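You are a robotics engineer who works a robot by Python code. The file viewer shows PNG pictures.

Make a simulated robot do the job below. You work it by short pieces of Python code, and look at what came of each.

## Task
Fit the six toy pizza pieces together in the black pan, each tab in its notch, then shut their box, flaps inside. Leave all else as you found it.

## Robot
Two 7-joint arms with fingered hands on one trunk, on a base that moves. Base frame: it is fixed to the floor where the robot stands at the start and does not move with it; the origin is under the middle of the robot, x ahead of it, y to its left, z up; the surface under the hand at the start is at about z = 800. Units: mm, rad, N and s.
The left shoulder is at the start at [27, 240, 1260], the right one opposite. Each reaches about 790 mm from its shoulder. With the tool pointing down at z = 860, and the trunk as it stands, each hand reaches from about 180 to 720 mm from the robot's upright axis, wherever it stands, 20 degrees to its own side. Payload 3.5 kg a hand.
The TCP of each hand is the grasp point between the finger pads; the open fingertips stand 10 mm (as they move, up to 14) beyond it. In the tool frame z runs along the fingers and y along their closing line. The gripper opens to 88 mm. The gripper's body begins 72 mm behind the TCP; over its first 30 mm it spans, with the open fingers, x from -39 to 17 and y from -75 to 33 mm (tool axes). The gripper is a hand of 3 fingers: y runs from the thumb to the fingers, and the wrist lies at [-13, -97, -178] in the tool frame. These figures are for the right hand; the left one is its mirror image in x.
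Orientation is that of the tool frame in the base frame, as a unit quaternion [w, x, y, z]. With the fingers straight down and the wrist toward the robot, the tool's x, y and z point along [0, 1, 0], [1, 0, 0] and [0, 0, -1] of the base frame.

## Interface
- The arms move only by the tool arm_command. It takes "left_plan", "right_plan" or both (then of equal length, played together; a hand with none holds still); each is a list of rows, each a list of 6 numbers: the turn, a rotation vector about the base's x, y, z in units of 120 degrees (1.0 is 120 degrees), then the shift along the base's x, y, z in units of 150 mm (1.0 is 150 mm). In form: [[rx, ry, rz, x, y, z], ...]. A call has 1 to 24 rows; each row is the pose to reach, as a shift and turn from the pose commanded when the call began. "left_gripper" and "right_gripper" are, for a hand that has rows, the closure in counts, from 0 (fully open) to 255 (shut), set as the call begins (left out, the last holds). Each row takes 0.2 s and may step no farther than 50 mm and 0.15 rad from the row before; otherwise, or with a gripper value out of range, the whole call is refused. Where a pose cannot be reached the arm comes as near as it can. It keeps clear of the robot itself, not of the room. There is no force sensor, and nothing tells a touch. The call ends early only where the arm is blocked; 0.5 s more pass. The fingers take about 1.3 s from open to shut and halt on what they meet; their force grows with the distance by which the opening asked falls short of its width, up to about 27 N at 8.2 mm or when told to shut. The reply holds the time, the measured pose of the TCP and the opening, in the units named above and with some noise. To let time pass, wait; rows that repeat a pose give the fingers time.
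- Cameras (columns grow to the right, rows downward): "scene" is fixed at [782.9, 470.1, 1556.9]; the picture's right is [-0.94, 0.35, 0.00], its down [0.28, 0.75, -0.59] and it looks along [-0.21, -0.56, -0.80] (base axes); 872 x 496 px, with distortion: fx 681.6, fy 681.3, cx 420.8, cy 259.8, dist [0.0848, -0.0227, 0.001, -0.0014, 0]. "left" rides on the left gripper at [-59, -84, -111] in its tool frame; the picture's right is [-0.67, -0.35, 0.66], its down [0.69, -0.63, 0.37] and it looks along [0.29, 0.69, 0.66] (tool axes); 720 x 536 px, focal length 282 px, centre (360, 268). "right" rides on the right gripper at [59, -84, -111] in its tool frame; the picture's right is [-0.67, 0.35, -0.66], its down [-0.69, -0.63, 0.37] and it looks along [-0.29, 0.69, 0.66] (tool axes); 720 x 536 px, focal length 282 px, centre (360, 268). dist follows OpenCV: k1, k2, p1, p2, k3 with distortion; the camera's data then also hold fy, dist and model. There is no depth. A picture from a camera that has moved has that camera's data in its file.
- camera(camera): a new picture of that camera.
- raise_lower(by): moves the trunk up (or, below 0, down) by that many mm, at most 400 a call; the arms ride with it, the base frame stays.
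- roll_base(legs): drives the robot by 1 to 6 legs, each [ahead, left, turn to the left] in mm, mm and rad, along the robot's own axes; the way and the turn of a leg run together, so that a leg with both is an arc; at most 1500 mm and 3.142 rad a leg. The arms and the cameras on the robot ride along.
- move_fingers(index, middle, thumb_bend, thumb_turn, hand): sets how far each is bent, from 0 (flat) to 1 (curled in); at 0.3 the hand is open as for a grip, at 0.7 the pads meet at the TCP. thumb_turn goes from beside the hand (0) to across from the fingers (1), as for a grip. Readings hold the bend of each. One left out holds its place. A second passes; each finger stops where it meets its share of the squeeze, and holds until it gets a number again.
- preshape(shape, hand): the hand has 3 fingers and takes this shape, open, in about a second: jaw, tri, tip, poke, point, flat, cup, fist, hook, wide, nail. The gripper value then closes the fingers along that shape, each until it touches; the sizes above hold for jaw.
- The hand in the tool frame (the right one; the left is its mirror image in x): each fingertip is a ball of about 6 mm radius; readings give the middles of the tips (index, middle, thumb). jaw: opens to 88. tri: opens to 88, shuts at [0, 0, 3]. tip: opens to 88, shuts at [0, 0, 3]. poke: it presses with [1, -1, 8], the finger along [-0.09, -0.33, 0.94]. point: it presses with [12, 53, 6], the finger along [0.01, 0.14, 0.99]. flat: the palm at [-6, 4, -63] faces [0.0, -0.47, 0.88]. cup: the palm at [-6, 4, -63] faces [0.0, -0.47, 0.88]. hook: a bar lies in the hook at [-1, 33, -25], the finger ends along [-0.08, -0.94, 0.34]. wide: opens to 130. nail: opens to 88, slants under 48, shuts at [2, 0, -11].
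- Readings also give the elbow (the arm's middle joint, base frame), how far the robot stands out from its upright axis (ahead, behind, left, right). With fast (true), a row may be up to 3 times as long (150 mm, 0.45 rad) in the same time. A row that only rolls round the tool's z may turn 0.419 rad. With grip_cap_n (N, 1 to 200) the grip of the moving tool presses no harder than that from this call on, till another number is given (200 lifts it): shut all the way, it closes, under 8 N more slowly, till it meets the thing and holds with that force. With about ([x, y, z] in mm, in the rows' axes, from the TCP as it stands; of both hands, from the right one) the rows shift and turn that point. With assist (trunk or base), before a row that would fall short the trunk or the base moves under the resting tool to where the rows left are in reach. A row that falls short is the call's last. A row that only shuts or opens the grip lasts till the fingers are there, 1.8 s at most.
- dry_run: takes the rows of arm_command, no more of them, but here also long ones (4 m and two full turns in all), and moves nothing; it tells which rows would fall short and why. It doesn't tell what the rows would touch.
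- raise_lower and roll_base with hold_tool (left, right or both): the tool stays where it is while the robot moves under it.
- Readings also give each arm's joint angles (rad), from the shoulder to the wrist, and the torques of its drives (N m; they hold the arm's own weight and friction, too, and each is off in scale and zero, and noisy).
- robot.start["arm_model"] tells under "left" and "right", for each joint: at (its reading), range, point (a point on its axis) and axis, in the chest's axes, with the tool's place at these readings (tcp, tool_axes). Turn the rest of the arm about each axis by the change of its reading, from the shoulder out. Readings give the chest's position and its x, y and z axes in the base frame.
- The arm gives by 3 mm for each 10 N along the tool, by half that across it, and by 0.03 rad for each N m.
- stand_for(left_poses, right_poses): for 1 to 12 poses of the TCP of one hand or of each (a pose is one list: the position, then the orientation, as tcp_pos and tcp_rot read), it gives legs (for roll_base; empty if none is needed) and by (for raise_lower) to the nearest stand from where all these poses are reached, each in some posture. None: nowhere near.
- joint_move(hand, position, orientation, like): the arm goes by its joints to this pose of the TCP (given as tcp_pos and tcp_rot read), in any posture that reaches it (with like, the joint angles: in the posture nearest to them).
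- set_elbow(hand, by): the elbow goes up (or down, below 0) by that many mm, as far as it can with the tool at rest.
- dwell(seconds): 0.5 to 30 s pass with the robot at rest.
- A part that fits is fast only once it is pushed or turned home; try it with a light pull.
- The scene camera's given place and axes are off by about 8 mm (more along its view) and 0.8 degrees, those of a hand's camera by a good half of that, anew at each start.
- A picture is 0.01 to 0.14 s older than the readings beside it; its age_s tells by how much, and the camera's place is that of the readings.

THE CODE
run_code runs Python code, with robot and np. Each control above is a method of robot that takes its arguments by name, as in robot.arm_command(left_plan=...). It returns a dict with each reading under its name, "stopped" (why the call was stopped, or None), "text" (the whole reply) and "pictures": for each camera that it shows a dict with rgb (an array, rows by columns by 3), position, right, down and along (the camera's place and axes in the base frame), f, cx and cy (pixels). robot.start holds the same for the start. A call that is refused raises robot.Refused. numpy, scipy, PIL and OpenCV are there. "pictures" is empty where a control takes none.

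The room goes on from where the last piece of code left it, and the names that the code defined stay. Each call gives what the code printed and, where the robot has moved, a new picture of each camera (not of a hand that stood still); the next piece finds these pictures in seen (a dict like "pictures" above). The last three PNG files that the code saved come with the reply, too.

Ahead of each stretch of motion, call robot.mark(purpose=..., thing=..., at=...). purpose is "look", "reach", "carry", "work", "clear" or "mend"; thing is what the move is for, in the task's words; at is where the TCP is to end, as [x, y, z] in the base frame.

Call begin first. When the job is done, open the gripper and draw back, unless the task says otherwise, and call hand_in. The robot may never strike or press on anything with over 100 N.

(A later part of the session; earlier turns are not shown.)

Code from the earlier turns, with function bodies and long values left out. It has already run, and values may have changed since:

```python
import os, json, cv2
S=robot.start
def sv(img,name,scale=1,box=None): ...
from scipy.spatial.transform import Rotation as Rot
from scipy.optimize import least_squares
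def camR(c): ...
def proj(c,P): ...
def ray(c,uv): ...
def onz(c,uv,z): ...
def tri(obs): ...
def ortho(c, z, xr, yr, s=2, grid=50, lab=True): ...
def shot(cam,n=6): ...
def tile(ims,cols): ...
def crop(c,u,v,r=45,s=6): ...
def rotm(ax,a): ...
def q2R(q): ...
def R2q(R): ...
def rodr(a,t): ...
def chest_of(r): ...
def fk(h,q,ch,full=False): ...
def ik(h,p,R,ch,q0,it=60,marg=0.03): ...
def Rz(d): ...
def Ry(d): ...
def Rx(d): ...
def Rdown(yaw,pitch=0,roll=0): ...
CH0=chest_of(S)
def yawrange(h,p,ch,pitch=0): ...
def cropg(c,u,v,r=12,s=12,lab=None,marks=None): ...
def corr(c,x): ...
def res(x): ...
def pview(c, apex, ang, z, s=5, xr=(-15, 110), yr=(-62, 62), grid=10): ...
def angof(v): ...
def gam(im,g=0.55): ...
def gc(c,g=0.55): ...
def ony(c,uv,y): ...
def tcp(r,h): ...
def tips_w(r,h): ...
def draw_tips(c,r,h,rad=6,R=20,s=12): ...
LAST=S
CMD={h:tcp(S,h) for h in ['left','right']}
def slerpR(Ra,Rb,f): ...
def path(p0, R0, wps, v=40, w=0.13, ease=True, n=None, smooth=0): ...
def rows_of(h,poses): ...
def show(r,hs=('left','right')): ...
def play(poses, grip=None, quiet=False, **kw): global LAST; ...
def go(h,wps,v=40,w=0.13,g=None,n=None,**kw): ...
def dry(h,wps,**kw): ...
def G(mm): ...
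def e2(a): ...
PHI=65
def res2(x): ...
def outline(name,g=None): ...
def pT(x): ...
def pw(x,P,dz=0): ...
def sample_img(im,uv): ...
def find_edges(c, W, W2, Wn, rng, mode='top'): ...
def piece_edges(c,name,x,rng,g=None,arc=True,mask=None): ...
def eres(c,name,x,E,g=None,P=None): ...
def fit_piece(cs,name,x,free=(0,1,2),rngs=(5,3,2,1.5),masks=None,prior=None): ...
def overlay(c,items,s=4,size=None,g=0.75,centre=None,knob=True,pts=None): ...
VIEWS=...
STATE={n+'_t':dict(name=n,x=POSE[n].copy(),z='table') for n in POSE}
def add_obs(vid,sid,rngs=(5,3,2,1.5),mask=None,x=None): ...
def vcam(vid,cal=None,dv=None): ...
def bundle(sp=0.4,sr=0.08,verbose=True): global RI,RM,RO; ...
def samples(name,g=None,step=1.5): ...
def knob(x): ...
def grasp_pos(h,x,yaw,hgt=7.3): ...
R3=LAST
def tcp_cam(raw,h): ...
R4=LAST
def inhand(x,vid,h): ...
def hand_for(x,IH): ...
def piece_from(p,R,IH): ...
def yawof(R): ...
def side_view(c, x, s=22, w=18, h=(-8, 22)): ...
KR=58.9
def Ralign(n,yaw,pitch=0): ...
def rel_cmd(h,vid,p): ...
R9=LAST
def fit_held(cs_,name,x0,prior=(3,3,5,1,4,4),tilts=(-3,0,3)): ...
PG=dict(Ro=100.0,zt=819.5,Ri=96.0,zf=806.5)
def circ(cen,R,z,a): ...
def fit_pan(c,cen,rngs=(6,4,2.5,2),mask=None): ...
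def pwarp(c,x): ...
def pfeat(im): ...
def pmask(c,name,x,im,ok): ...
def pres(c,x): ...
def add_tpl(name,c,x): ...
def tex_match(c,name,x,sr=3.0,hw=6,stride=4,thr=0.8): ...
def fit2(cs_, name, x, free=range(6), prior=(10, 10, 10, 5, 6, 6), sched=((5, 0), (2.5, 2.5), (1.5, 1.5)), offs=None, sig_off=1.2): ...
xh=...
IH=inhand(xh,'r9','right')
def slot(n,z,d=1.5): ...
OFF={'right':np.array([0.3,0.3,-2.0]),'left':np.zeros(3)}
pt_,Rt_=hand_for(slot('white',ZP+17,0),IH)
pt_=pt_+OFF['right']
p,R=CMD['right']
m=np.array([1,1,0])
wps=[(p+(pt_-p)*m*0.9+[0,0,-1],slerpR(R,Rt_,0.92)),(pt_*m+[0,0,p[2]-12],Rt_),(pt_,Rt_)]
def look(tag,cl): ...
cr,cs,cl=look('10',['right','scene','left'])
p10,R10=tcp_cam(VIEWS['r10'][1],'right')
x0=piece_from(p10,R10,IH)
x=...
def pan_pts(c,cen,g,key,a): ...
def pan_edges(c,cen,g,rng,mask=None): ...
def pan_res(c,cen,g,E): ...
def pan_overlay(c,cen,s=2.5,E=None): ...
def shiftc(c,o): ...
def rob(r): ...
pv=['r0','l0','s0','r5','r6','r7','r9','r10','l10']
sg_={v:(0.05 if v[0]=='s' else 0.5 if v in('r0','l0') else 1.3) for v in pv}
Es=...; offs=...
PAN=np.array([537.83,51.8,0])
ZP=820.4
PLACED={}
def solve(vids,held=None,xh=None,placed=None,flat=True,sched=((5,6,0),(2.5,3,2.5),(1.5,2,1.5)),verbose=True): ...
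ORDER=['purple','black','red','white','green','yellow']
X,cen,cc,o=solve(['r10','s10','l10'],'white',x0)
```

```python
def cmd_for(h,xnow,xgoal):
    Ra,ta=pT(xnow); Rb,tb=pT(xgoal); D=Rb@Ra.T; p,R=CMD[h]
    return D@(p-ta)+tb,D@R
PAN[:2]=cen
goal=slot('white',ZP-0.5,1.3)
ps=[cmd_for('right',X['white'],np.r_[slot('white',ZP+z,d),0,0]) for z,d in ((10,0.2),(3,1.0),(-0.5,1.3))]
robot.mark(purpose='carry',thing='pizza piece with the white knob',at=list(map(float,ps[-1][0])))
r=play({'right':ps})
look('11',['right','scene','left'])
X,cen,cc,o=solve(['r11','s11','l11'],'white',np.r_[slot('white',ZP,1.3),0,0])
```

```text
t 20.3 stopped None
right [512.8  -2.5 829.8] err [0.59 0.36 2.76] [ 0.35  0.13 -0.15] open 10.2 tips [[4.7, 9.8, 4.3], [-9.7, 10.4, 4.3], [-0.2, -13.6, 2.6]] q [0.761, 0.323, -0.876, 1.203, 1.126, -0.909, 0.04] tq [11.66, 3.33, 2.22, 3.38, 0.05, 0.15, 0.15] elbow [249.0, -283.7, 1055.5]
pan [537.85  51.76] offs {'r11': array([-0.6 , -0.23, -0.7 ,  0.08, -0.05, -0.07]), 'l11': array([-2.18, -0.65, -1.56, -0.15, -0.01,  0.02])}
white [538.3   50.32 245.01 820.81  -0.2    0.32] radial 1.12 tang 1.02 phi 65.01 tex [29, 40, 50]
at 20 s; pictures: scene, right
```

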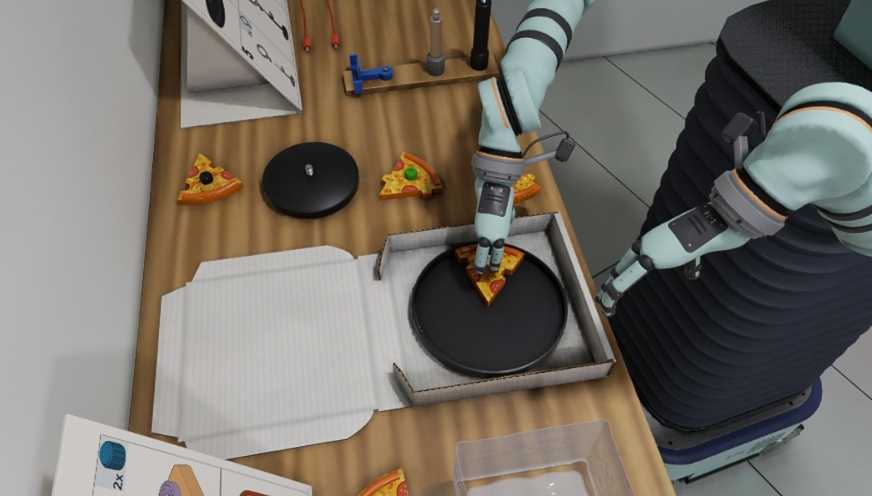

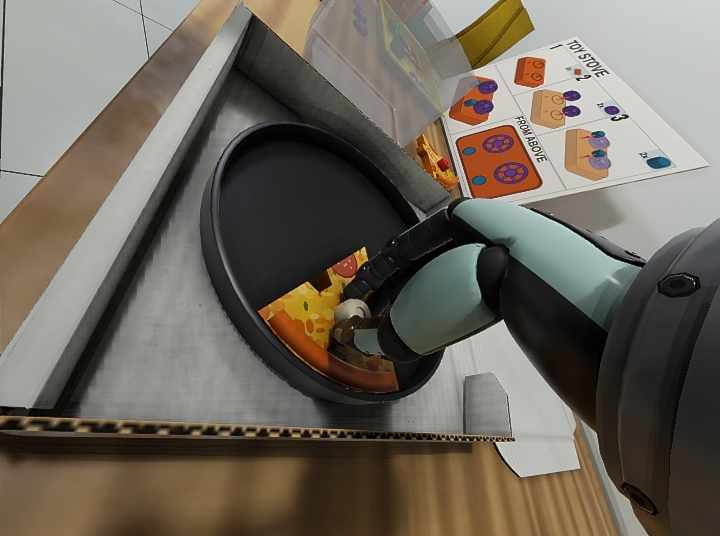

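```python
p,R=CMD['right']; pn=p-0.9*e2(335)+0.3*e2(245)+[0,0,-0.3]
play({'right':[(pn,R)]},quiet=True)
robot.mark(purpose='clear',thing='pizza piece with the white knob',at=[float(pn[0]),float(pn[1]),875.0])
play({'right':[(pn,R)]},{'right':G(23)},quiet=True)
def grasp_pose(h,x,yaw,pitch=3,hz=9.2):
    R=Rdown(yaw,pitch); return knob(x)-R@np.array([-2.0 if h=='right' else 2.0,-0.7,hz]),R
pg,Rg=grasp_pose('right',STATE['green_t']['x'],-45); print(pg)
robot.mark(purpose='reach',thing='pizza piece with the green knob',at=list(map(float,pg)))
ps=[(pn+[0,0,8],R),(pn+[0,-1,25],R)]+path(pn+[0,-1,25],R,[(pn+[3,-15,48],slerpR(R,Rg,0.1)),(pg+[0,15,52],slerpR(Rg,R,0.1)),(pg+[0,0,38],Rg)],v=40,w=0.135)
r=play({'right':ps},{'right':G(28)})
cr,cs,cl=look('12',['right','scene','left'])
X,cen,cc,o=solve(['s12','l12'],placed={'white':slot('white',ZP)}); PLACED['white']=X['white']
x,i=fit2([cr],'green',STATE['green_t']['x'],free=(0,1,2,3),prior=(10,10,10,1.5)); print(x,i)
sv(overlay(cr,[('green',x)],700),'a.png')
```

```text
[ 555.76 -196.93  822.19]
t 25.9 stopped None
right [ 556.3 -196.3  861.4] err [0.54 0.63 1.21] [ 0.02  0.01 -0.18] open 30.2 tips [[5.3, 19.9, 3.1], [-9.1, 20.1, 2.9], [0.1, -20.4, 2.0]] q [0.609, 0.197, -0.435, 1.299, 0.332, -1.841, 1.874] tq [11.21, 2.35, 1.41, 4.02, -0.22, -0.16, 0.11] elbow [215.3, -265.8, 1019.1]
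pan [537.12  50.6 ] offs {'l12': array([-2.07, -0.65, -1.63, -0.14,  0.  , -0.01])}
white [536.62  49.18 244.49 820.37   0.     0.06] radial 1.50 tang 0.15 phi 64.49 tex [64, 80]
[ 609.48 -179.89 -161.49  814.1 ] {'tex': [102], 'edge': [64], 'inl': 0.95, 'sd': array([0.04, 0.1 , 0.06, 0.15]), 'off': array([], shape=(0, 3), dtype=float64)}
at 26 s; pictures: scene, right, a.png
```

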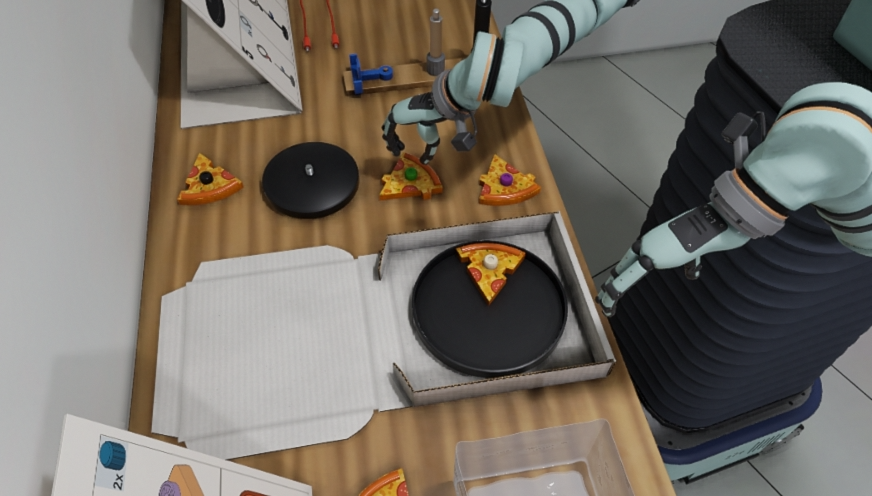

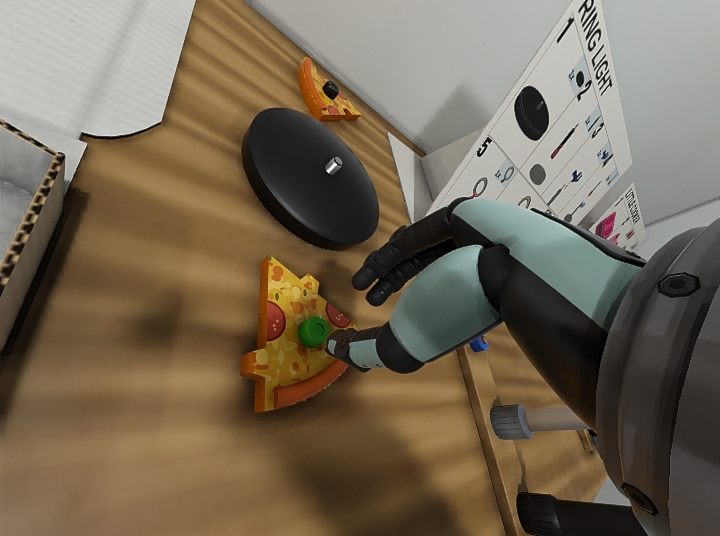

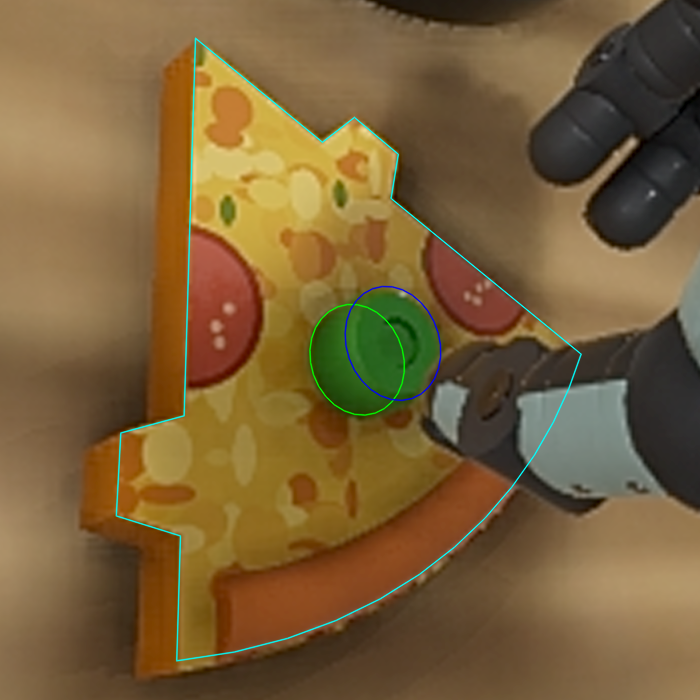

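```python
PAN[:2]=cen; PHI=64.5
x,i=fit_piece([cr],'green',x,free=(0,1,2),rngs=(2,1.5)); add_tpl('green',cr,x); xg=x
def descend_grip(h,name,x,vid,yaw,tag,pitch=3,hz=9.0,g=26,cap=8):
    pg,Rg=grasp_pose(h,x,yaw,pitch,hz); c_=rel_cmd(h,vid,pg); print('grasp',pg,'cmd',c_)
    robot.mark(purpose='reach',thing='pizza piece with the %s knob'%name,at=list(map(float,pg)))
    H=CMD[h][0][2]-c_[2]; R0=CMD[h][1]
    play({h:[(c_+[0,0,z],slerpR(R0,Rg,f)) for z,f in ((H*.55,.7),(H*.2,1),(2.5,1),(0,1))]},None if g is None else {h:G(g)})
    c,=look(tag,[h]); p,R=tcp_cam(VIEWS[h[0]+tag][1],h)
    x2,i=fit2([c],name,x,free=(0,1,2,3),prior=(10,10,10,2)); kt=R.T@(knob(x2)-p); print(x2,i,'knob in tool',kt)
    sv(overlay(c,[(name,x2)],600,g=0.6),'a.png')
    return x2,kt
xg2,kt=descend_grip('right','green',xg,'r12',-45,'13',g=None)
```

```text
grasp [ 555.24 -197.31  823.13] cmd [ 557.42 -198.03  820.61]
t 27.0 stopped None
right [ 557.6 -196.3  822.5] err [0.18 1.73 1.89] [ 0.02  0.01 -0.18] open 30.2 tips [[5.3, 19.9, 3.1], [-9.1, 20.1, 2.9], [0.1, -20.4, 2.0]] q [0.621, 0.195, -0.489, 1.155, 0.274, -1.684, 1.885] tq [11.37, 2.08, 1.17, 3.65, -0.23, -0.04, 0.09] elbow [218.2, -263.3, 1022.1]
[ 609.9  -179.13 -161.31  811.63] {'tex': [75], 'edge': [57], 'inl': 0.98, 'sd': array([0.05, 0.11, 0.07, 0.13]), 'off': array([], shape=(0, 3), dtype=float64)} knob in tool [-2.84 -1.26 10.11]
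at 27 s; pictures: scene, right, a.png
```

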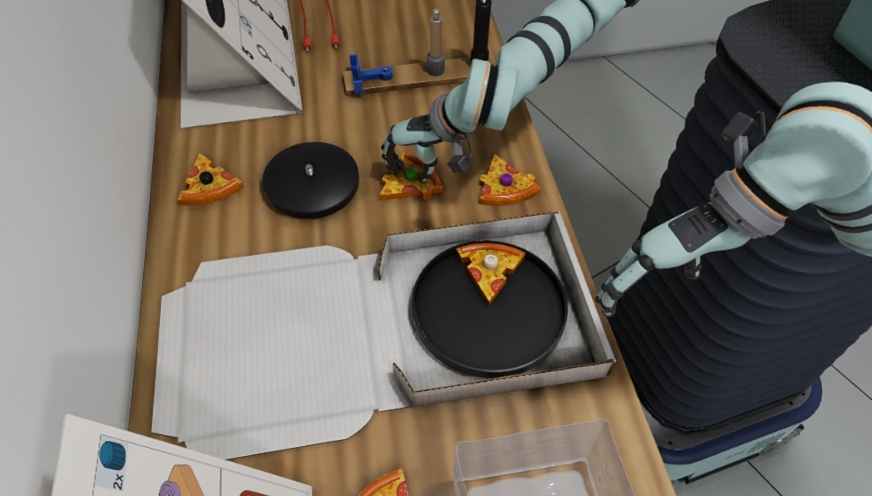

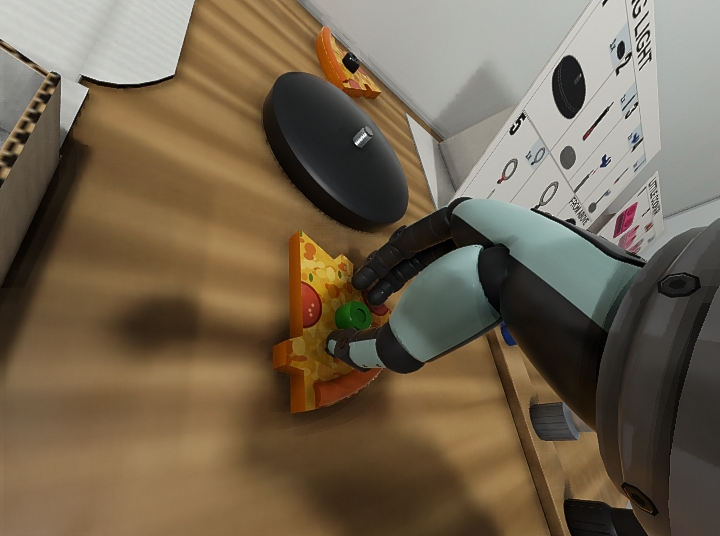

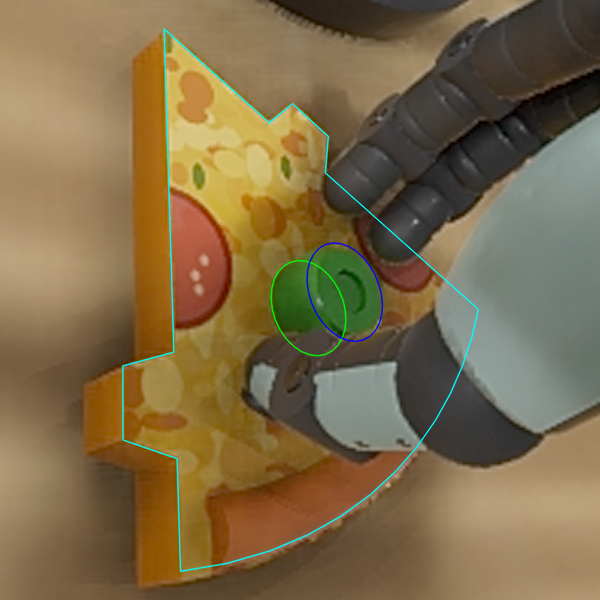

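```python
def close_lift(h,name,kt,tag,lift=52,hz=9.3,cap=8):
    p,R=CMD[h]; want=np.array([-2.2 if h=='right' else 2.2,-0.8,hz]); d=np.clip(kt-want,-2,2); d[2]=max(d[2],0); p=p+R@d
    play({h:[(p,R)]},quiet=True) if np.linalg.norm(d)>1.8 else None
    r=play({h:[(p,R)]},{h:255},grip_cap_n=cap)
    return p,R
p,R=close_lift('right','green',kt,'14')
robot.mark(purpose='carry',thing='pizza piece with the green knob',at=[572.0,2.0,830.0])
r=play({'right':[(p+[0,0,z],R) for z in (6,20,40,54)]})
cr,cs=look('14',['right','scene']); p_,R_=tcp_cam(VIEWS['r14'][1],'right')
k0=p_+R_@[-2.2,-0.8,9.6]; xh,i=fit2([cr],'green',np.r_[(k0-KR*e2(xg2[2]))[:2],xg2[2],k0[2],0,0]); print(xh,i,'knob in tool',R_.T@(knob(xh)-p_))
sv(overlay(cr,[('green',xh)],600,g=0.6),'a.png')
```

```text
t 27.7 stopped None
right [ 556.5 -197.4  822.8] err [-0.17  0.8   3.02] [ 0.02  0.01 -0.18] open 21.0 tips [[4.4, 14.5, 3.3], [-9.1, 13.7, 2.8], [0.6, -18.0, 2.1]] q [0.616, 0.195, -0.487, 1.162, 0.274, -1.688, 1.885] tq [11.0, 2.81, 1.14, 3.35, -0.08, 0.0, 0.06] elbow [218.3, -262.4, 1025.3]
t 29.0 stopped None
right [ 556.3 -197.   875.5] err [-0.37  1.2   1.72] [ 0.02  0.01 -0.18] open 13.8 tips [[4.9, 9.9, 3.3], [-9.1, 12.8, 3.4], [-0.1, -13.1, 1.4]] q [0.614, 0.194, -0.408, 1.332, 0.346, -1.887, 1.861] tq [12.03, 2.17, 0.96, 4.11, -0.34, -0.04, 0.13] elbow [218.8, -265.5, 1023.9]
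[ 610.92 -182.63 -162.93  864.93   -3.24    4.03] {'tex': [72], 'edge': [43], 'inl': 1.0, 'sd': array([0.08, 0.16, 0.14, 0.29, 0.22, 0.2 ]), 'off': array([], shape=(0, 3), dtype=float64)} knob in tool [-2.45 -0.11 10.39]
at 29 s; pictures: scene, right, a.png
```

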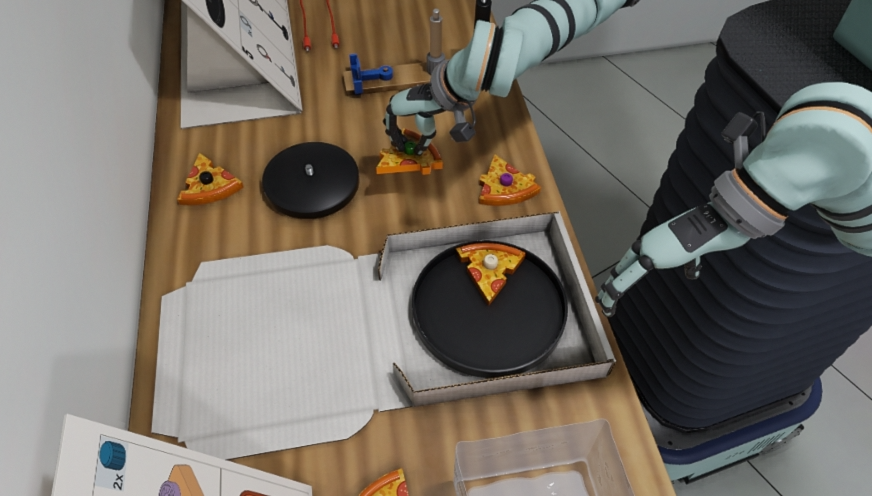

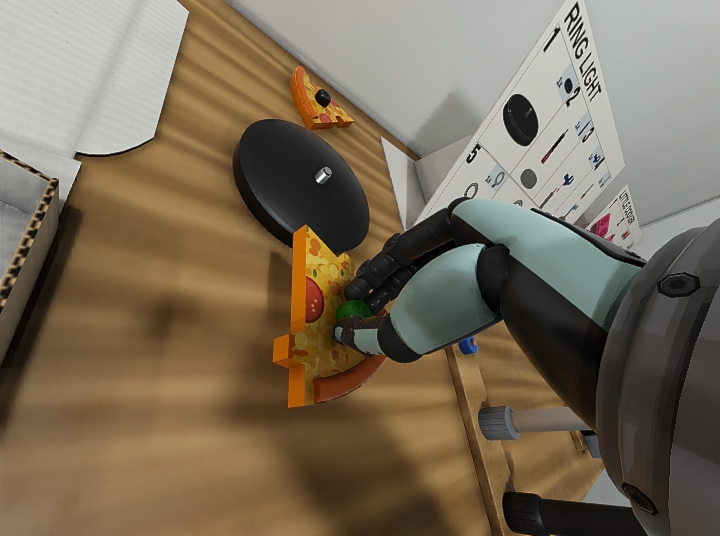

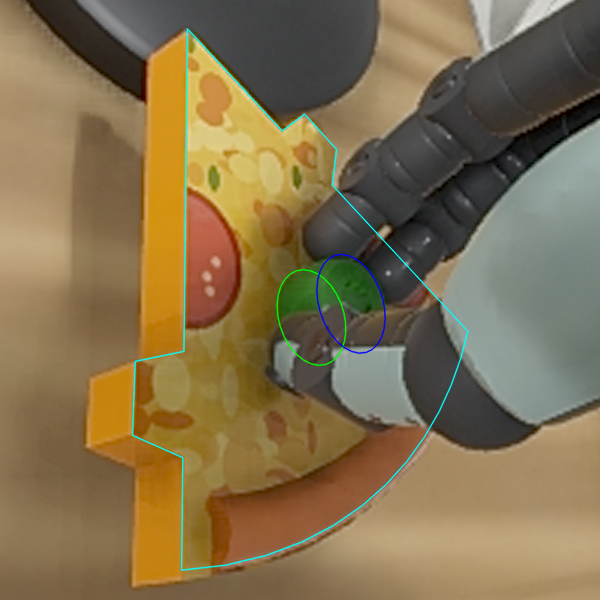

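```python
def tips_in_piece(x,vid,r,h):
    p,R=tcp_cam(VIEWS[vid][1],h); Rp,tp=pT(x); return (p+np.array(r[h+'_fingertips'])@R.T-tp)@Rp-[KR,0,0]
xa,i=fit2([vcam('r4')],'white',[442,-324,138.4,865.5,1.5,6]); print(xa); print('bad',tips_in_piece(xa,'r4',R4,'right'))
xa,i=fit2([vcam('r3')],'white',[440,-324.4,135.3,813,0,0]); print(xa); print('bad, before lift',tips_in_piece(xa,'r3',R3,'right'))
xa,i=fit2([vcam('r9')],'white',[524.3,-73.14,196.97,869.78,0.92,0.63]); print('good',tips_in_piece(xa,'r9',R9,'right'))
print('now',tips_in_piece(xh,'r14',LAST,'right'),LAST['right_bend'])
sv(tile([cropg(gc(VIEWS[v][1],0.5),352,312,36,8) for v in ['r4','r9','r14']],3),'a.png')
sv(tile([cropg(gc(VIEWS['s14'][1],0.5),411,150,30,12)],1),'b.png')
```

```text
[ 442.12 -323.9   138.4   866.41    3.31    4.57]
bad [[-10.71  -5.34   9.14]
 [ -9.93   8.02   8.52]
 [ 11.52  -1.85  12.35]]
[ 440.32 -325.48  135.08  811.56   -0.12    0.08]
bad, before lift [[-10.69  -7.03   8.95]
 [ -9.8    7.17   8.28]
 [ 12.8   -1.61  10.73]]
good [[-11.59  -4.82   5.84]
 [ -9.91   8.84   7.29]
 [ 13.63  -5.15   6.87]]
now [[-11.51   4.65   7.1 ]
 [ -0.53  13.71   8.44]
 [  3.64 -13.45   7.8 ]] [0.67, 0.64, 0.63, 1.0]
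at 29 s; pictures: a.png, b.png
```

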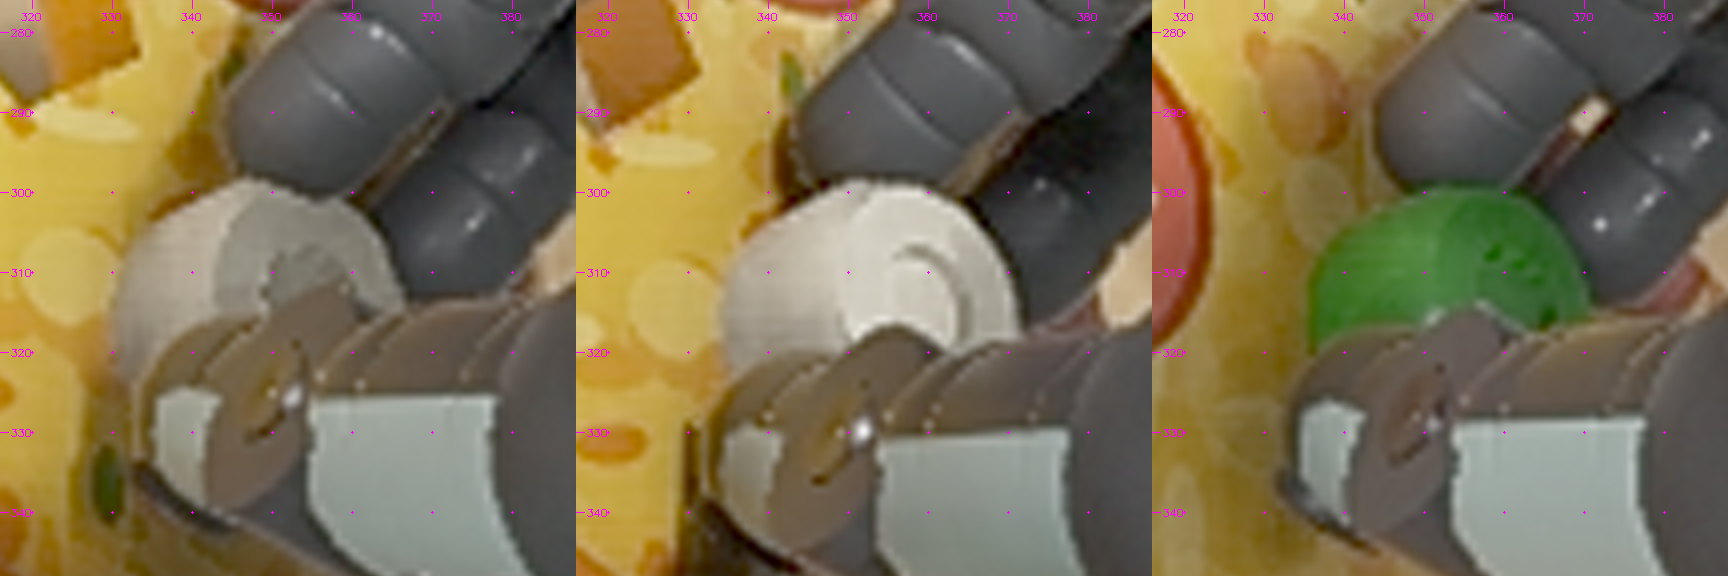

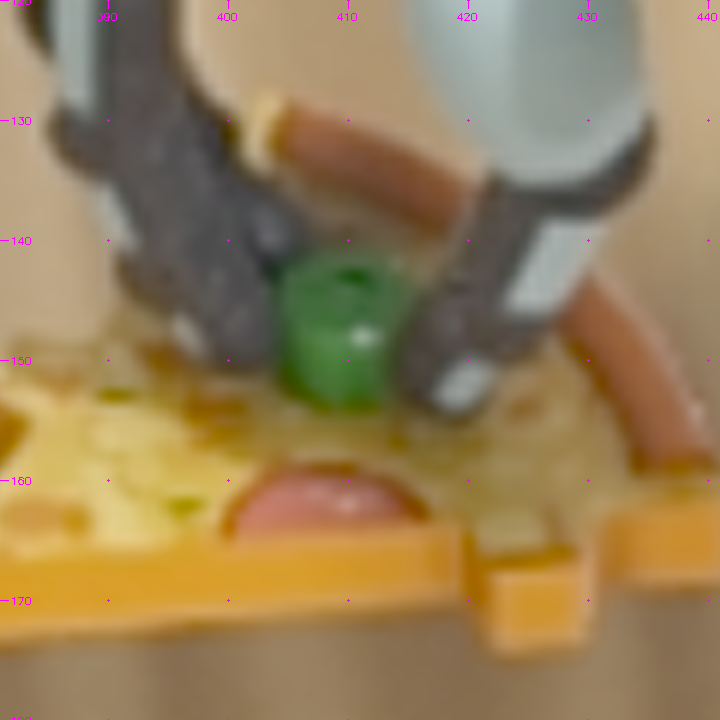

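```python
IH=inhand(xh,'r14','right')
def slot(n,z,d=1.5,t=0):
    a=PHI+60*ORDER.index(n); return np.r_[(PAN+d*e2(a)+t*e2(a+90))[:2],a,z,0,0]
pt_,Rt_=hand_for(slot('green',ZP+18,0.5,2),IH); pt_=pt_+OFF['right']; print(pt_,yawof(Rt_),Rt_[:,2])
p,R=CMD['right']; m=np.array([1,1,0])
wps=[(p+(pt_-p)*m*0.15+[0,0,8],slerpR(R,Rt_,0.15)),(p+(pt_-p)*m*0.93+[0,0,6],slerpR(R,Rt_,0.95)),(pt_*m+[0,0,p[2]-8],Rt_),(pt_,Rt_)]
print(dry('right',wps))
robot.mark(purpose='carry',thing='pizza piece with the green knob',at=[float(pt_[0]),float(pt_[1]),830.0])
r=go('right',wps,v=25,w=0.13)
look('15',['right','scene','left']); x0=piece_from(*tcp_cam(VIEWS['r15'][1],'right'),IH); print(x0)
X,cen,cc,o=solve(['r15','s15','l15'],'green',x0)
sv(tile([overlay(c,[(n,X[n]) for n in X],600,g=0.6) for c in cc],3),'a.png')
```

```text
[569.45   4.08 846.51] 62.64879915048947 [ 0.11  0.02 -0.99]
every row is in reach
right fingertips at the last pose, as now bent (base frame): [[570.0, 15.0, 846.0], [584.0, 11.0, 848.0], [564.0, -7.0, 846.0]]
t 32.9 stopped None
right [569.1   4.3 849.2] err [-0.35  0.22  2.69] [ 0.2   0.25 -0.39] open 11.6 tips [[5.1, 9.3, 3.1], [-10.5, 12.3, 2.8], [-0.1, -12.5, 2.0]] q [0.962, 0.271, -0.953, 0.899, 1.422, -0.799, -0.363] tq [13.53, 4.34, 2.25, 2.98, 0.08, 0.34, 0.16] elbow [287.6, -252.9, 1097.0]
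[538.48  52.24 -55.76 839.57   0.06   0.44]
pan [537.18  50.61] offs {'r15': array([-0.07,  0.4 , -0.61, -0.03,  0.  , -0.1 ]), 'l15': array([-2.19, -0.61, -1.43, -0.17,  0.02,  0.12])}
white [536.55  49.27 244.64 820.35   0.     0.08] radial 1.48 tang 0.00 phi 64.64 tex [68, 55, 76]
green [541.96  53.96 -59.17 838.34  -2.55   1.83] radial -0.43 tang 5.83 phi 60.83 tex [64, 69, 71]
at 33 s; pictures: scene, right, a.png
```

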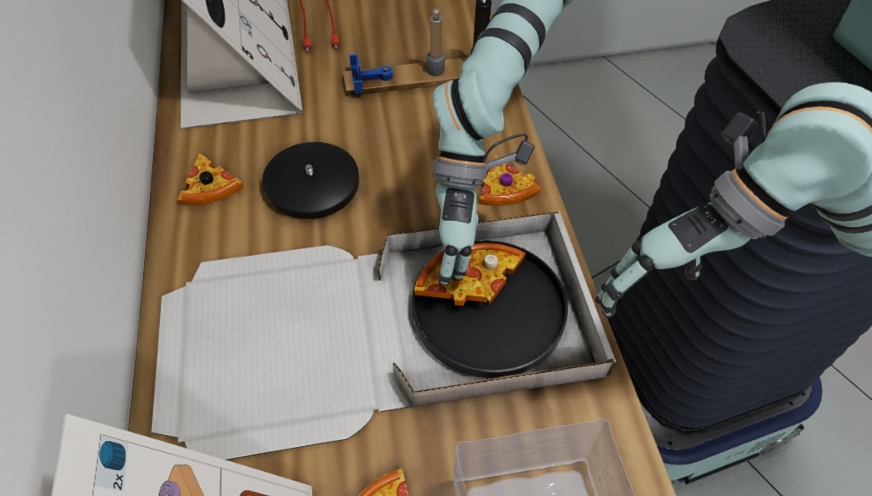

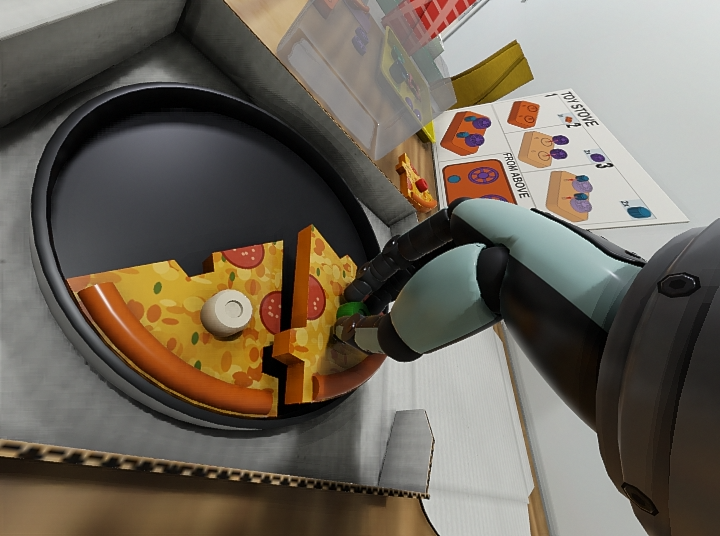

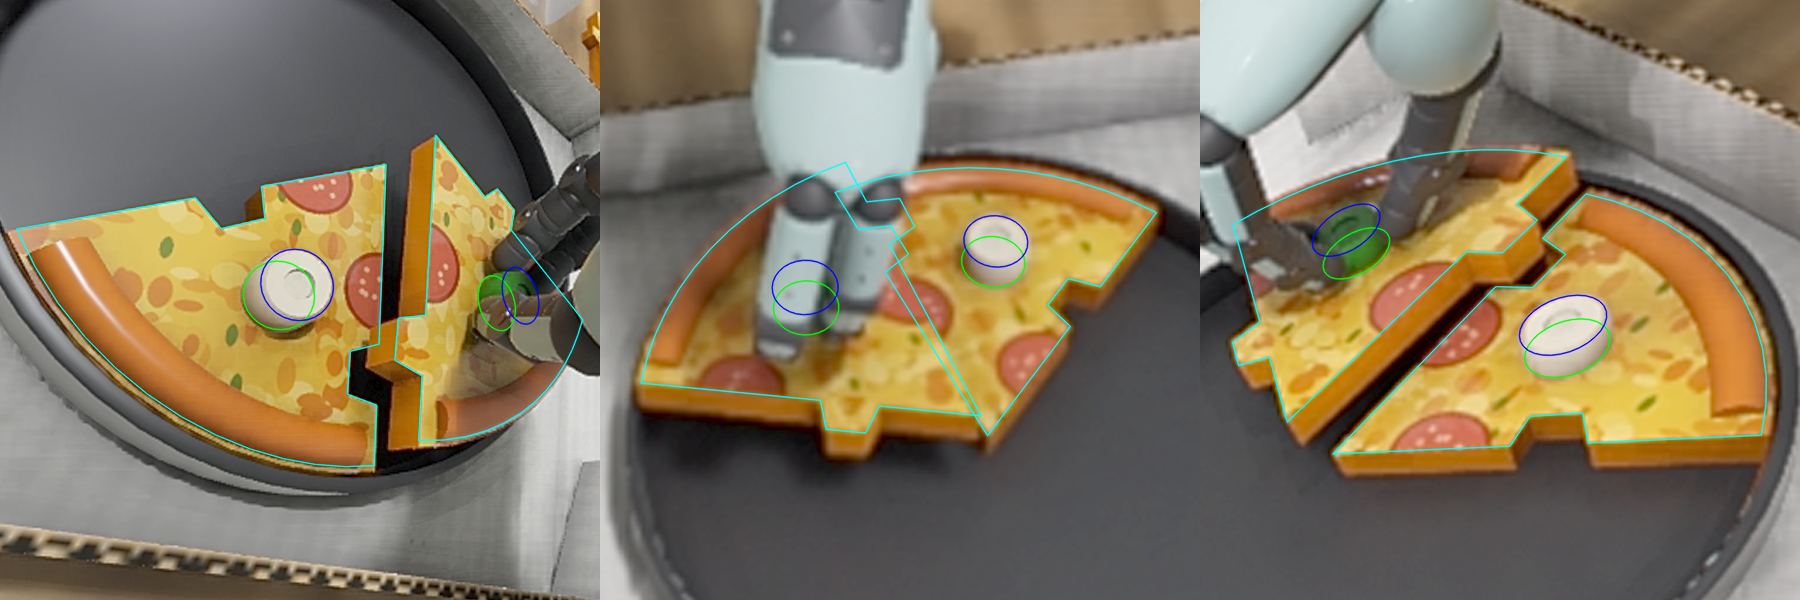

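```python
PAN[:2]=cen; PLACED['white']=X['white']; PHI=64.6
def slot(n,z,d=1.3,t=0,da=0):
    a=PHI+60*ORDER.index(n)+da; return np.r_[(PAN+d*e2(a)+t*e2(a+90))[:2],a,z,0,0]
ps=[cmd_for('right',X['green'],slot('green',ZP+z,d,0.5,3.0)) for z,d in ((15,0.3),(9,0.3),(3,0.5),(0.3,0.6))]
print(dry('right',ps))
robot.mark(purpose='carry',thing='pizza piece with the green knob',at=list(map(float,ps[-1][0])))
r=play({'right':ps})
look('16',['right','scene','left'])
X,cen,cc,o=solve(['r16','s16','l16'],'green',slot('green',ZP+.3,.6,.5,3))
```

```text
every row is in reach
right fingertips at the last pose, as now bent (base frame): [[570.0, 14.0, 828.0], [585.0, 12.0, 831.0], [567.0, -7.0, 828.0]]
t 34.2 stopped None
right [572.    5.  831.7] err [1.33 0.87 3.  ] [-0.06  0.09 -0.22] open 11.7 tips [[5.1, 9.3, 3.1], [-10.5, 12.3, 2.8], [-0.1, -12.5, 2.0]] q [0.951, 0.213, -0.902, 0.77, 1.541, -0.78, -0.695] tq [13.93, 4.01, 2.18, 2.96, 0.12, 0.29, 0.17] elbow [283.8, -237.3, 1091.7]
pan [537.11  50.51] offs {'r16': array([-1.28,  0.34, -0.84,  0.09,  0.01, -0.15]), 'l16': array([-2.27, -0.85, -1.54, -0.16,  0.  ,  0.1 ])}
white [536.53  49.21 244.66 820.26  -0.01   0.04] radial 1.43 tang 0.03 phi 64.66 tex [75, 56, 80]
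green [538.87  50.78 307.82 820.78  -0.35   0.04] radial 0.86 tang 1.55 phi 67.82 tex [60, 68, 68]
at 34 s; pictures: scene, right
```

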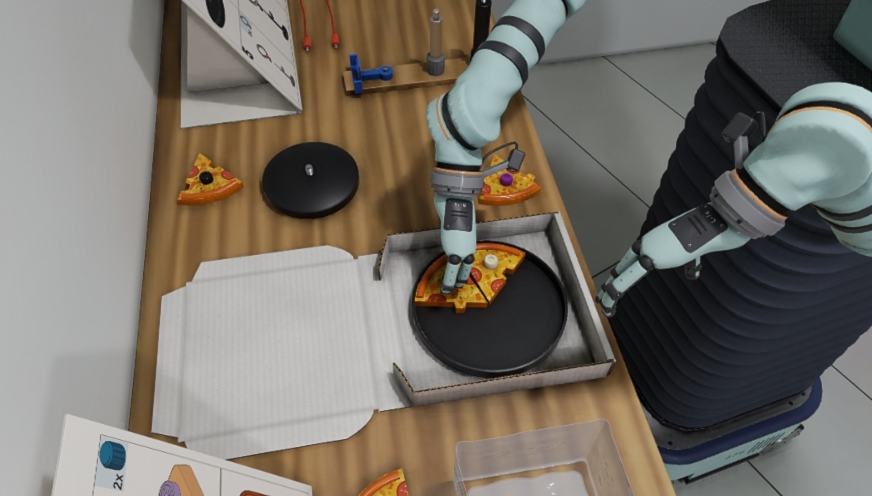

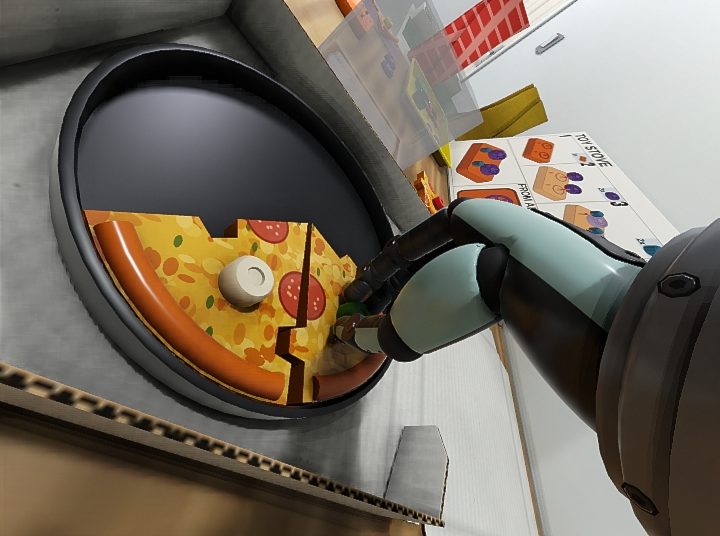

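```python
PAN[:2]=cen; PLACED['white']=X['white']
xs=[slot('green',ZP+0.1,0.9,0.2,1.3),slot('green',ZP-0.2,1.0,-0.9,0.05)]
ps=[cmd_for('right',X['green'],x) for x in xs]
robot.mark(purpose='work',thing='pizza piece with the green knob',at=list(map(float,ps[-1][0])))
r=play({'right':ps})
look('17',['right','scene','left'])
X,cen,cc,o=solve(['r17','s17','l17'],'green',xs[-1])
```

```text
t 34.8 stopped None
right [566.2   1.3 831.8] err [0.12 0.48 3.71] [ 0.01 -0.13  0.02] open 12.5 tips [[5.1, 9.3, 3.1], [-8.8, 12.6, 2.8], [-1.1, -13.0, 2.2]] q [0.92, 0.257, -0.939, 0.873, 1.436, -0.735, -0.548] tq [13.17, 3.16, 2.49, 2.42, 0.17, 0.25, 0.05] elbow [280.5, -252.3, 1086.2]
pan [537.08  50.34] offs {'r17': array([-0.23,  0.99, -0.44,  0.12, -0.07, -0.06]), 'l17': array([-2.69, -0.72, -1.74, -0.15, -0.07,  0.05])}
white [536.43  48.97 244.5  820.13  -0.14  -0.02] radial 1.51 tang 0.00 phi 64.50 tex [71, 56, 77]
green [536.53  48.78 304.96 820.23  -0.28   0.56] radial 0.96 tang -1.34 phi 64.96 tex [60, 72, 70]
at 35 s; pictures: scene, right
```

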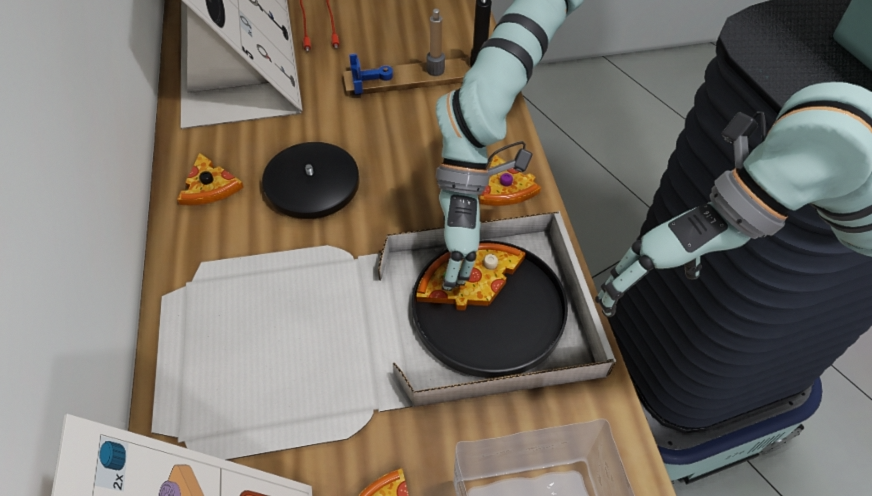

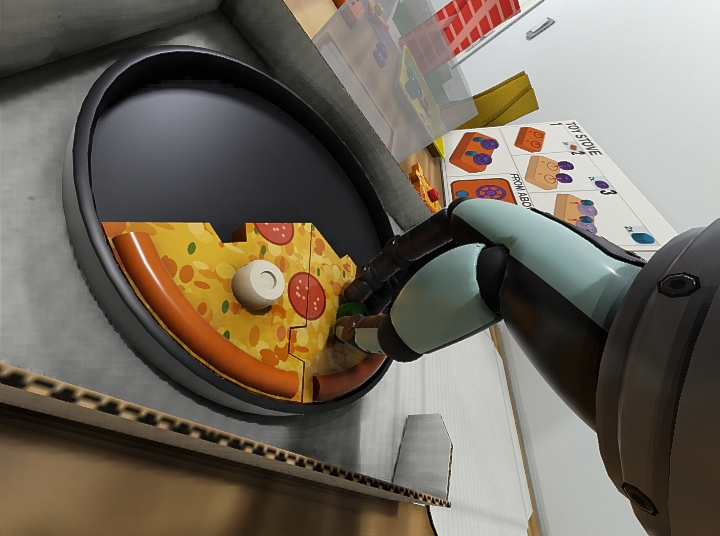

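```python
PAN[:2]=cen; PLACED.update(X); PHI=64.7
def stand_chest(x,y,hd,dz=0): return np.array([x,y,dz])+Rz(hd)@CH0[0],Rz(hd)@CH0[1]
def track(h,ch,wps,q=None):
    q=np.array(S[h+'_joint angles'] if q is None else q); p,R=fk(h,q,ch); out=[]
    for w in wps:
        for pp,RR in path(p,R,[w],30,0.1): q,e=ik(h,pp,RR,ch,q,20)
        p,R=w; out.append((round(e,3),q.round(2),fk(h,q,ch,True)[2][3].round()))
    return out
xp=np.array([420.4,-197.2,83,813]); chA=stand_chest(135,30,20)
for o_ in track('right',chA,[grasp_pose('right',xp,60),grasp_pose('right',slot('purple',ZP),42),grasp_pose('right',STATE['black_t']['x'],0),grasp_pose('right',slot('black',ZP),34)]): print(o_)
p,R=CMD['right']; pn=p+[0,0,1.0]
robot.mark(purpose='clear',thing='pizza piece with the green knob',at=[float(pn[0]),float(pn[1]),875.0])
play({'right':[(pn,R)]},{'right':G(22)},quiet=True)
pg,Rg=grasp_pose('right',xp,35)
robot.mark(purpose='reach',thing='pizza piece with the purple knob',at=list(map(float,pg)))
ps=[(pn+[0,0,8],R),(pn+[0,-1,25],R)]+path(pn+[0,-1,25],R,[(pn+[-10,-12,46],slerpR(R,Rg,0.1)),(pg+[0,0,50],Rg)],v=42,w=0.135)
r=play({'right':ps},{'right':G(27)})
look('18',['right','scene','left'])
X,cen,cc,o=solve(['s18','l18'])
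```

```text
(np.float64(0.0), array([-0.58,  0.62, -0.14,  2.22,  1.08, -0.98, -0.3 ]), array([ 151., -393., 1051.]))
(np.float64(0.0), array([ 0.09, -0.04, -0.31,  1.76,  0.38, -1.32,  0.31]), array([ 270., -153.,  961.]))
(np.float64(0.0), array([ 0.54,  0.57,  0.28,  0.75,  0.69, -0.87,  0.09]), array([ 454., -271., 1060.]))
(np.float64(0.0), array([-0.13, -0.14, -0.41,  1.91,  0.13, -1.31,  0.43]), array([ 199., -146.,  963.]))
t 37.6 stopped None
right [ 428.3 -138.   875.3] err [ 1.69 -1.02  3.08] [-0.07 -0.08  0.07] open 27.9 tips [[5.2, 18.7, 3.8], [-9.1, 18.7, 2.5], [-0.2, -20.8, 2.2]] q [0.449, 0.785, -0.801, 1.934, 0.864, -1.096, 0.707] tq [8.76, 6.46, 2.8, 3.01, 0.01, 0.18, 0.08] elbow [160.5, -425.5, 1062.6]
pan [537.13  49.93] offs {'l18': array([-3.27, -0.6 , -2.27, -0.08, -0.08,  0.02])}
white [536.08  48.86 244.73 820.4   -0.08  -0.01] radial 1.41 tang -0.49 phi 64.73 tex [66, 79]
green [536.66  48.42 304.87 820.45  -0.1    0.02] radial 0.98 tang -1.25 phi 64.87 tex [121, 121]
at 38 s; pictures: scene, right
```

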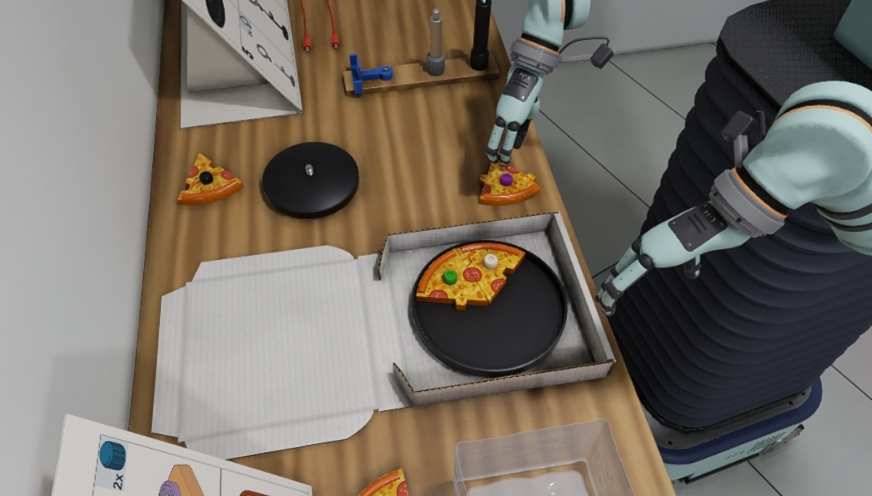

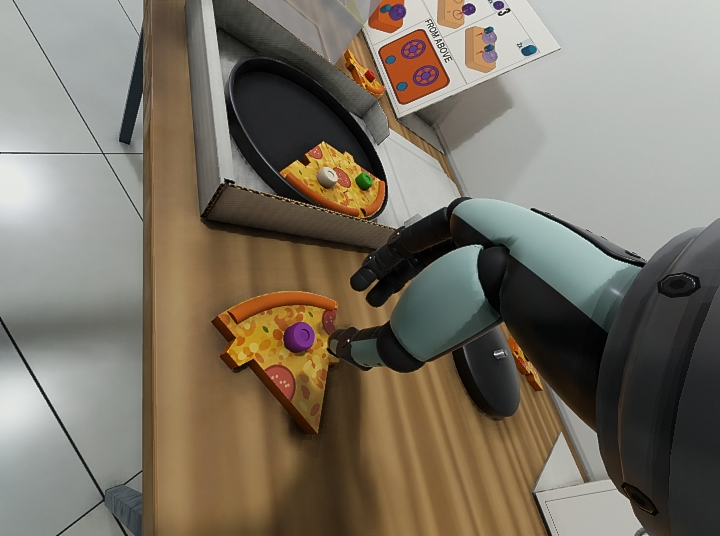

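```python
PAN[:2]=cen; PLACED.update(X)
cs=vcam('s0'); print([ (z,proj(cs,[352,-416,z]).round()) for z in (820,880,920,960)],[ (z,proj(cs,[432,-412,z]).round()) for z in (820,880,920)])
cr=vcam('r18'); x,i=fit2([cr],'purple',xp,free=(0,1,2,3),prior=(10,10,10,1.5)); print(x,i)
x,i=fit_piece([cr],'purple',x,rngs=(2,1.5)); add_tpl('purple',cr,x); xp=x
robot.mark(purpose='reach',thing='pizza piece with the purple knob',at=list(map(float,pg)))
r=robot.roll_base(legs=[[137,10,0.35]],hold_tool='right'); LAST=r; print(r['text'])
```

```text
[(820, array([478.,  54.])), (880, array([480.,  23.])), (920, array([482.,   0.])), (960, array([484., -23.]))] [(820, array([435.,  66.])), (880, array([435.,  35.])), (920, array([436.,  13.]))]
[ 419.66 -197.12   82.92  811.91] {'tex': [108], 'edge': [67], 'inl': 0.97, 'sd': array([0.1 , 0.02, 0.05, 0.15]), 'off': array([], shape=(0, 3), dtype=float64)}
t: 41.1
left_tcp_pos: [476.6, 350.5, 984.6]
left_tcp_rot: [-0.001, 0.574, 0.819, 0.0]
left_opening: 87.9
left_shape: jaw
left_bend: [0.3, 0.3, 0.3, 0.97]
left_fingertips: [[-5.3, 48.8, 2.3], [8.4, 50.1, 2.6], [-0.5, -49.9, 0.7]]
left_joint angles: [0.279, -0.075, -0.033, 2.173, 0.642, -2.189, 0.817]
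left_joint torques: [4.82, -0.18, 0.32, 3.5, -0.14, 0.18, 0.0]
left_elbow: [173.7, 273.3, 972.8]
right_tcp_pos: [425.2, -138.0, 874.6]
right_tcp_rot: [0.013, 0.463, 0.886, 0.023]
right_opening: 27.9
right_shape: jaw
right_bend: [0.58, 0.58, 0.57, 1.0]
right_fingertips: [[5.2, 18.7, 3.8], [-9.1, 18.7, 2.5], [-0.2, -20.8, 2.2]]
right_joint angles: [-0.49, 1.11, -0.466, 2.482, 0.271, -0.967, 1.107]
right_joint torques: [0.69, 9.17, 1.51, 3.7, -0.08, 0.1, 0.09]
right_elbow: [237.1, -459.6, 1132.2]
trunk travel left (down, up): [-334.0, 121.0]
robot x, y, heading: [129.7, 32.1, 0.35]
stands out: [496.0, 257.0, 300.0, 578.0]
chest position: [114.3, 26.0, 1258.8]
chest axes: [[0.9391, 0.3412, -0.0405], [-0.3414, 0.9399, 0.0012], [0.0385, 0.0127, 0.9992]]
at 41 s; pictures: scene, left
```

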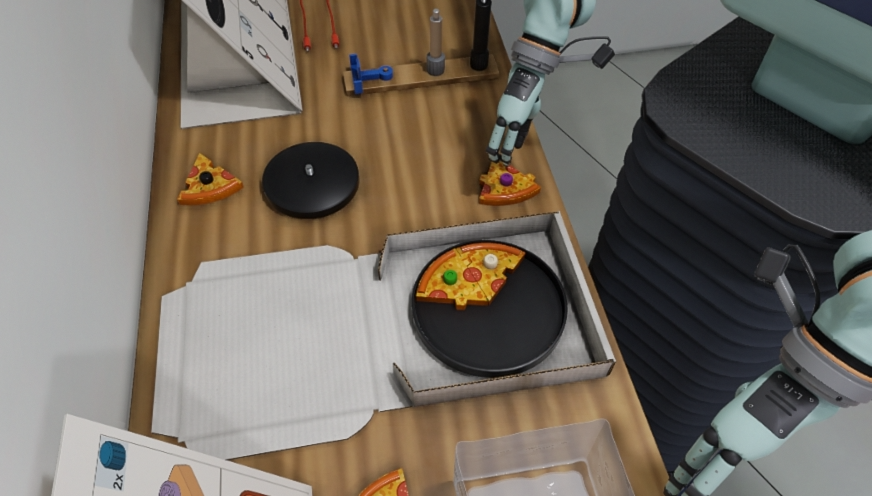

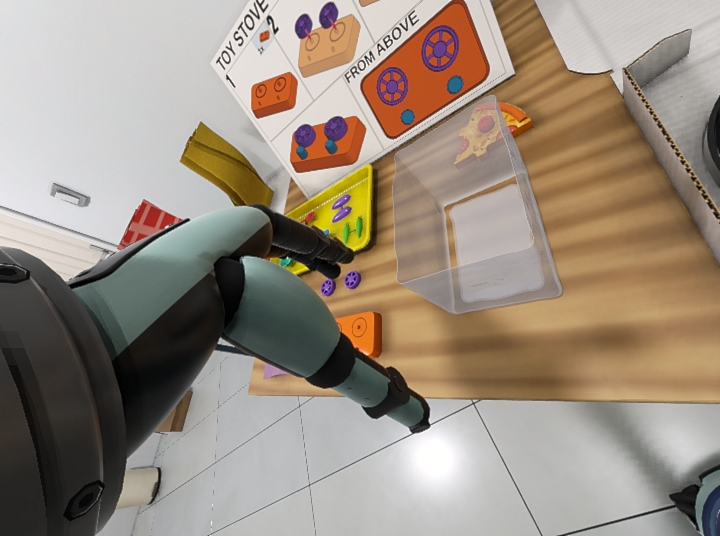

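```python
CMD['left']=tcp(LAST,'left')
cr,cl=look('19',['right','left'])
x,i=fit2([cr],'purple',xp,free=(0,1,2,3),prior=(10,10,10,1.5)); print(x,i)
p_,R_=tcp_cam(VIEWS['r19'][1],'right'); print(p_,np.degrees(Rot.from_matrix(R_@CMD['right'][1].T).as_rotvec()))
xp2,kt=descend_grip('right','purple',x,'r19',35,'20',hz=9.3,g=None)
```

```text
[ 419.04 -197.15   82.78  813.28] {'tex': [115], 'edge': [65], 'inl': 0.99, 'sd': array([0.1 , 0.02, 0.05, 0.15]), 'off': array([], shape=(0, 3), dtype=float64)}
[ 424.25 -139.06  874.49] [ 0.01 -0.12 -0.17]
grasp [ 425.46 -136.96  822.6 ] cmd [ 427.83 -134.88  820.34]
t 42.8 stopped None
right [ 428.2 -135.2  824. ] err [ 0.37 -0.32  3.66] [-0.07 -0.08 -0.18] open 27.8 tips [[5.2, 18.7, 3.8], [-9.1, 18.7, 2.5], [-0.2, -20.8, 2.2]] q [-0.449, 0.998, -0.55, 2.307, 0.166, -0.855, 1.042] tq [0.29, 8.94, 1.19, 3.44, 0.03, 0.02, 0.12] elbow [225.2, -443.3, 1099.7]
[ 418.94 -195.98   82.83  813.68] {'tex': [53], 'edge': [56], 'inl': 0.97, 'sd': array([0.1 , 0.03, 0.06, 0.11]), 'off': array([], shape=(0, 3), dtype=float64)} knob in tool [-1.89 -1.46  9.59]
at 43 s; pictures: scene, right, a.png
```

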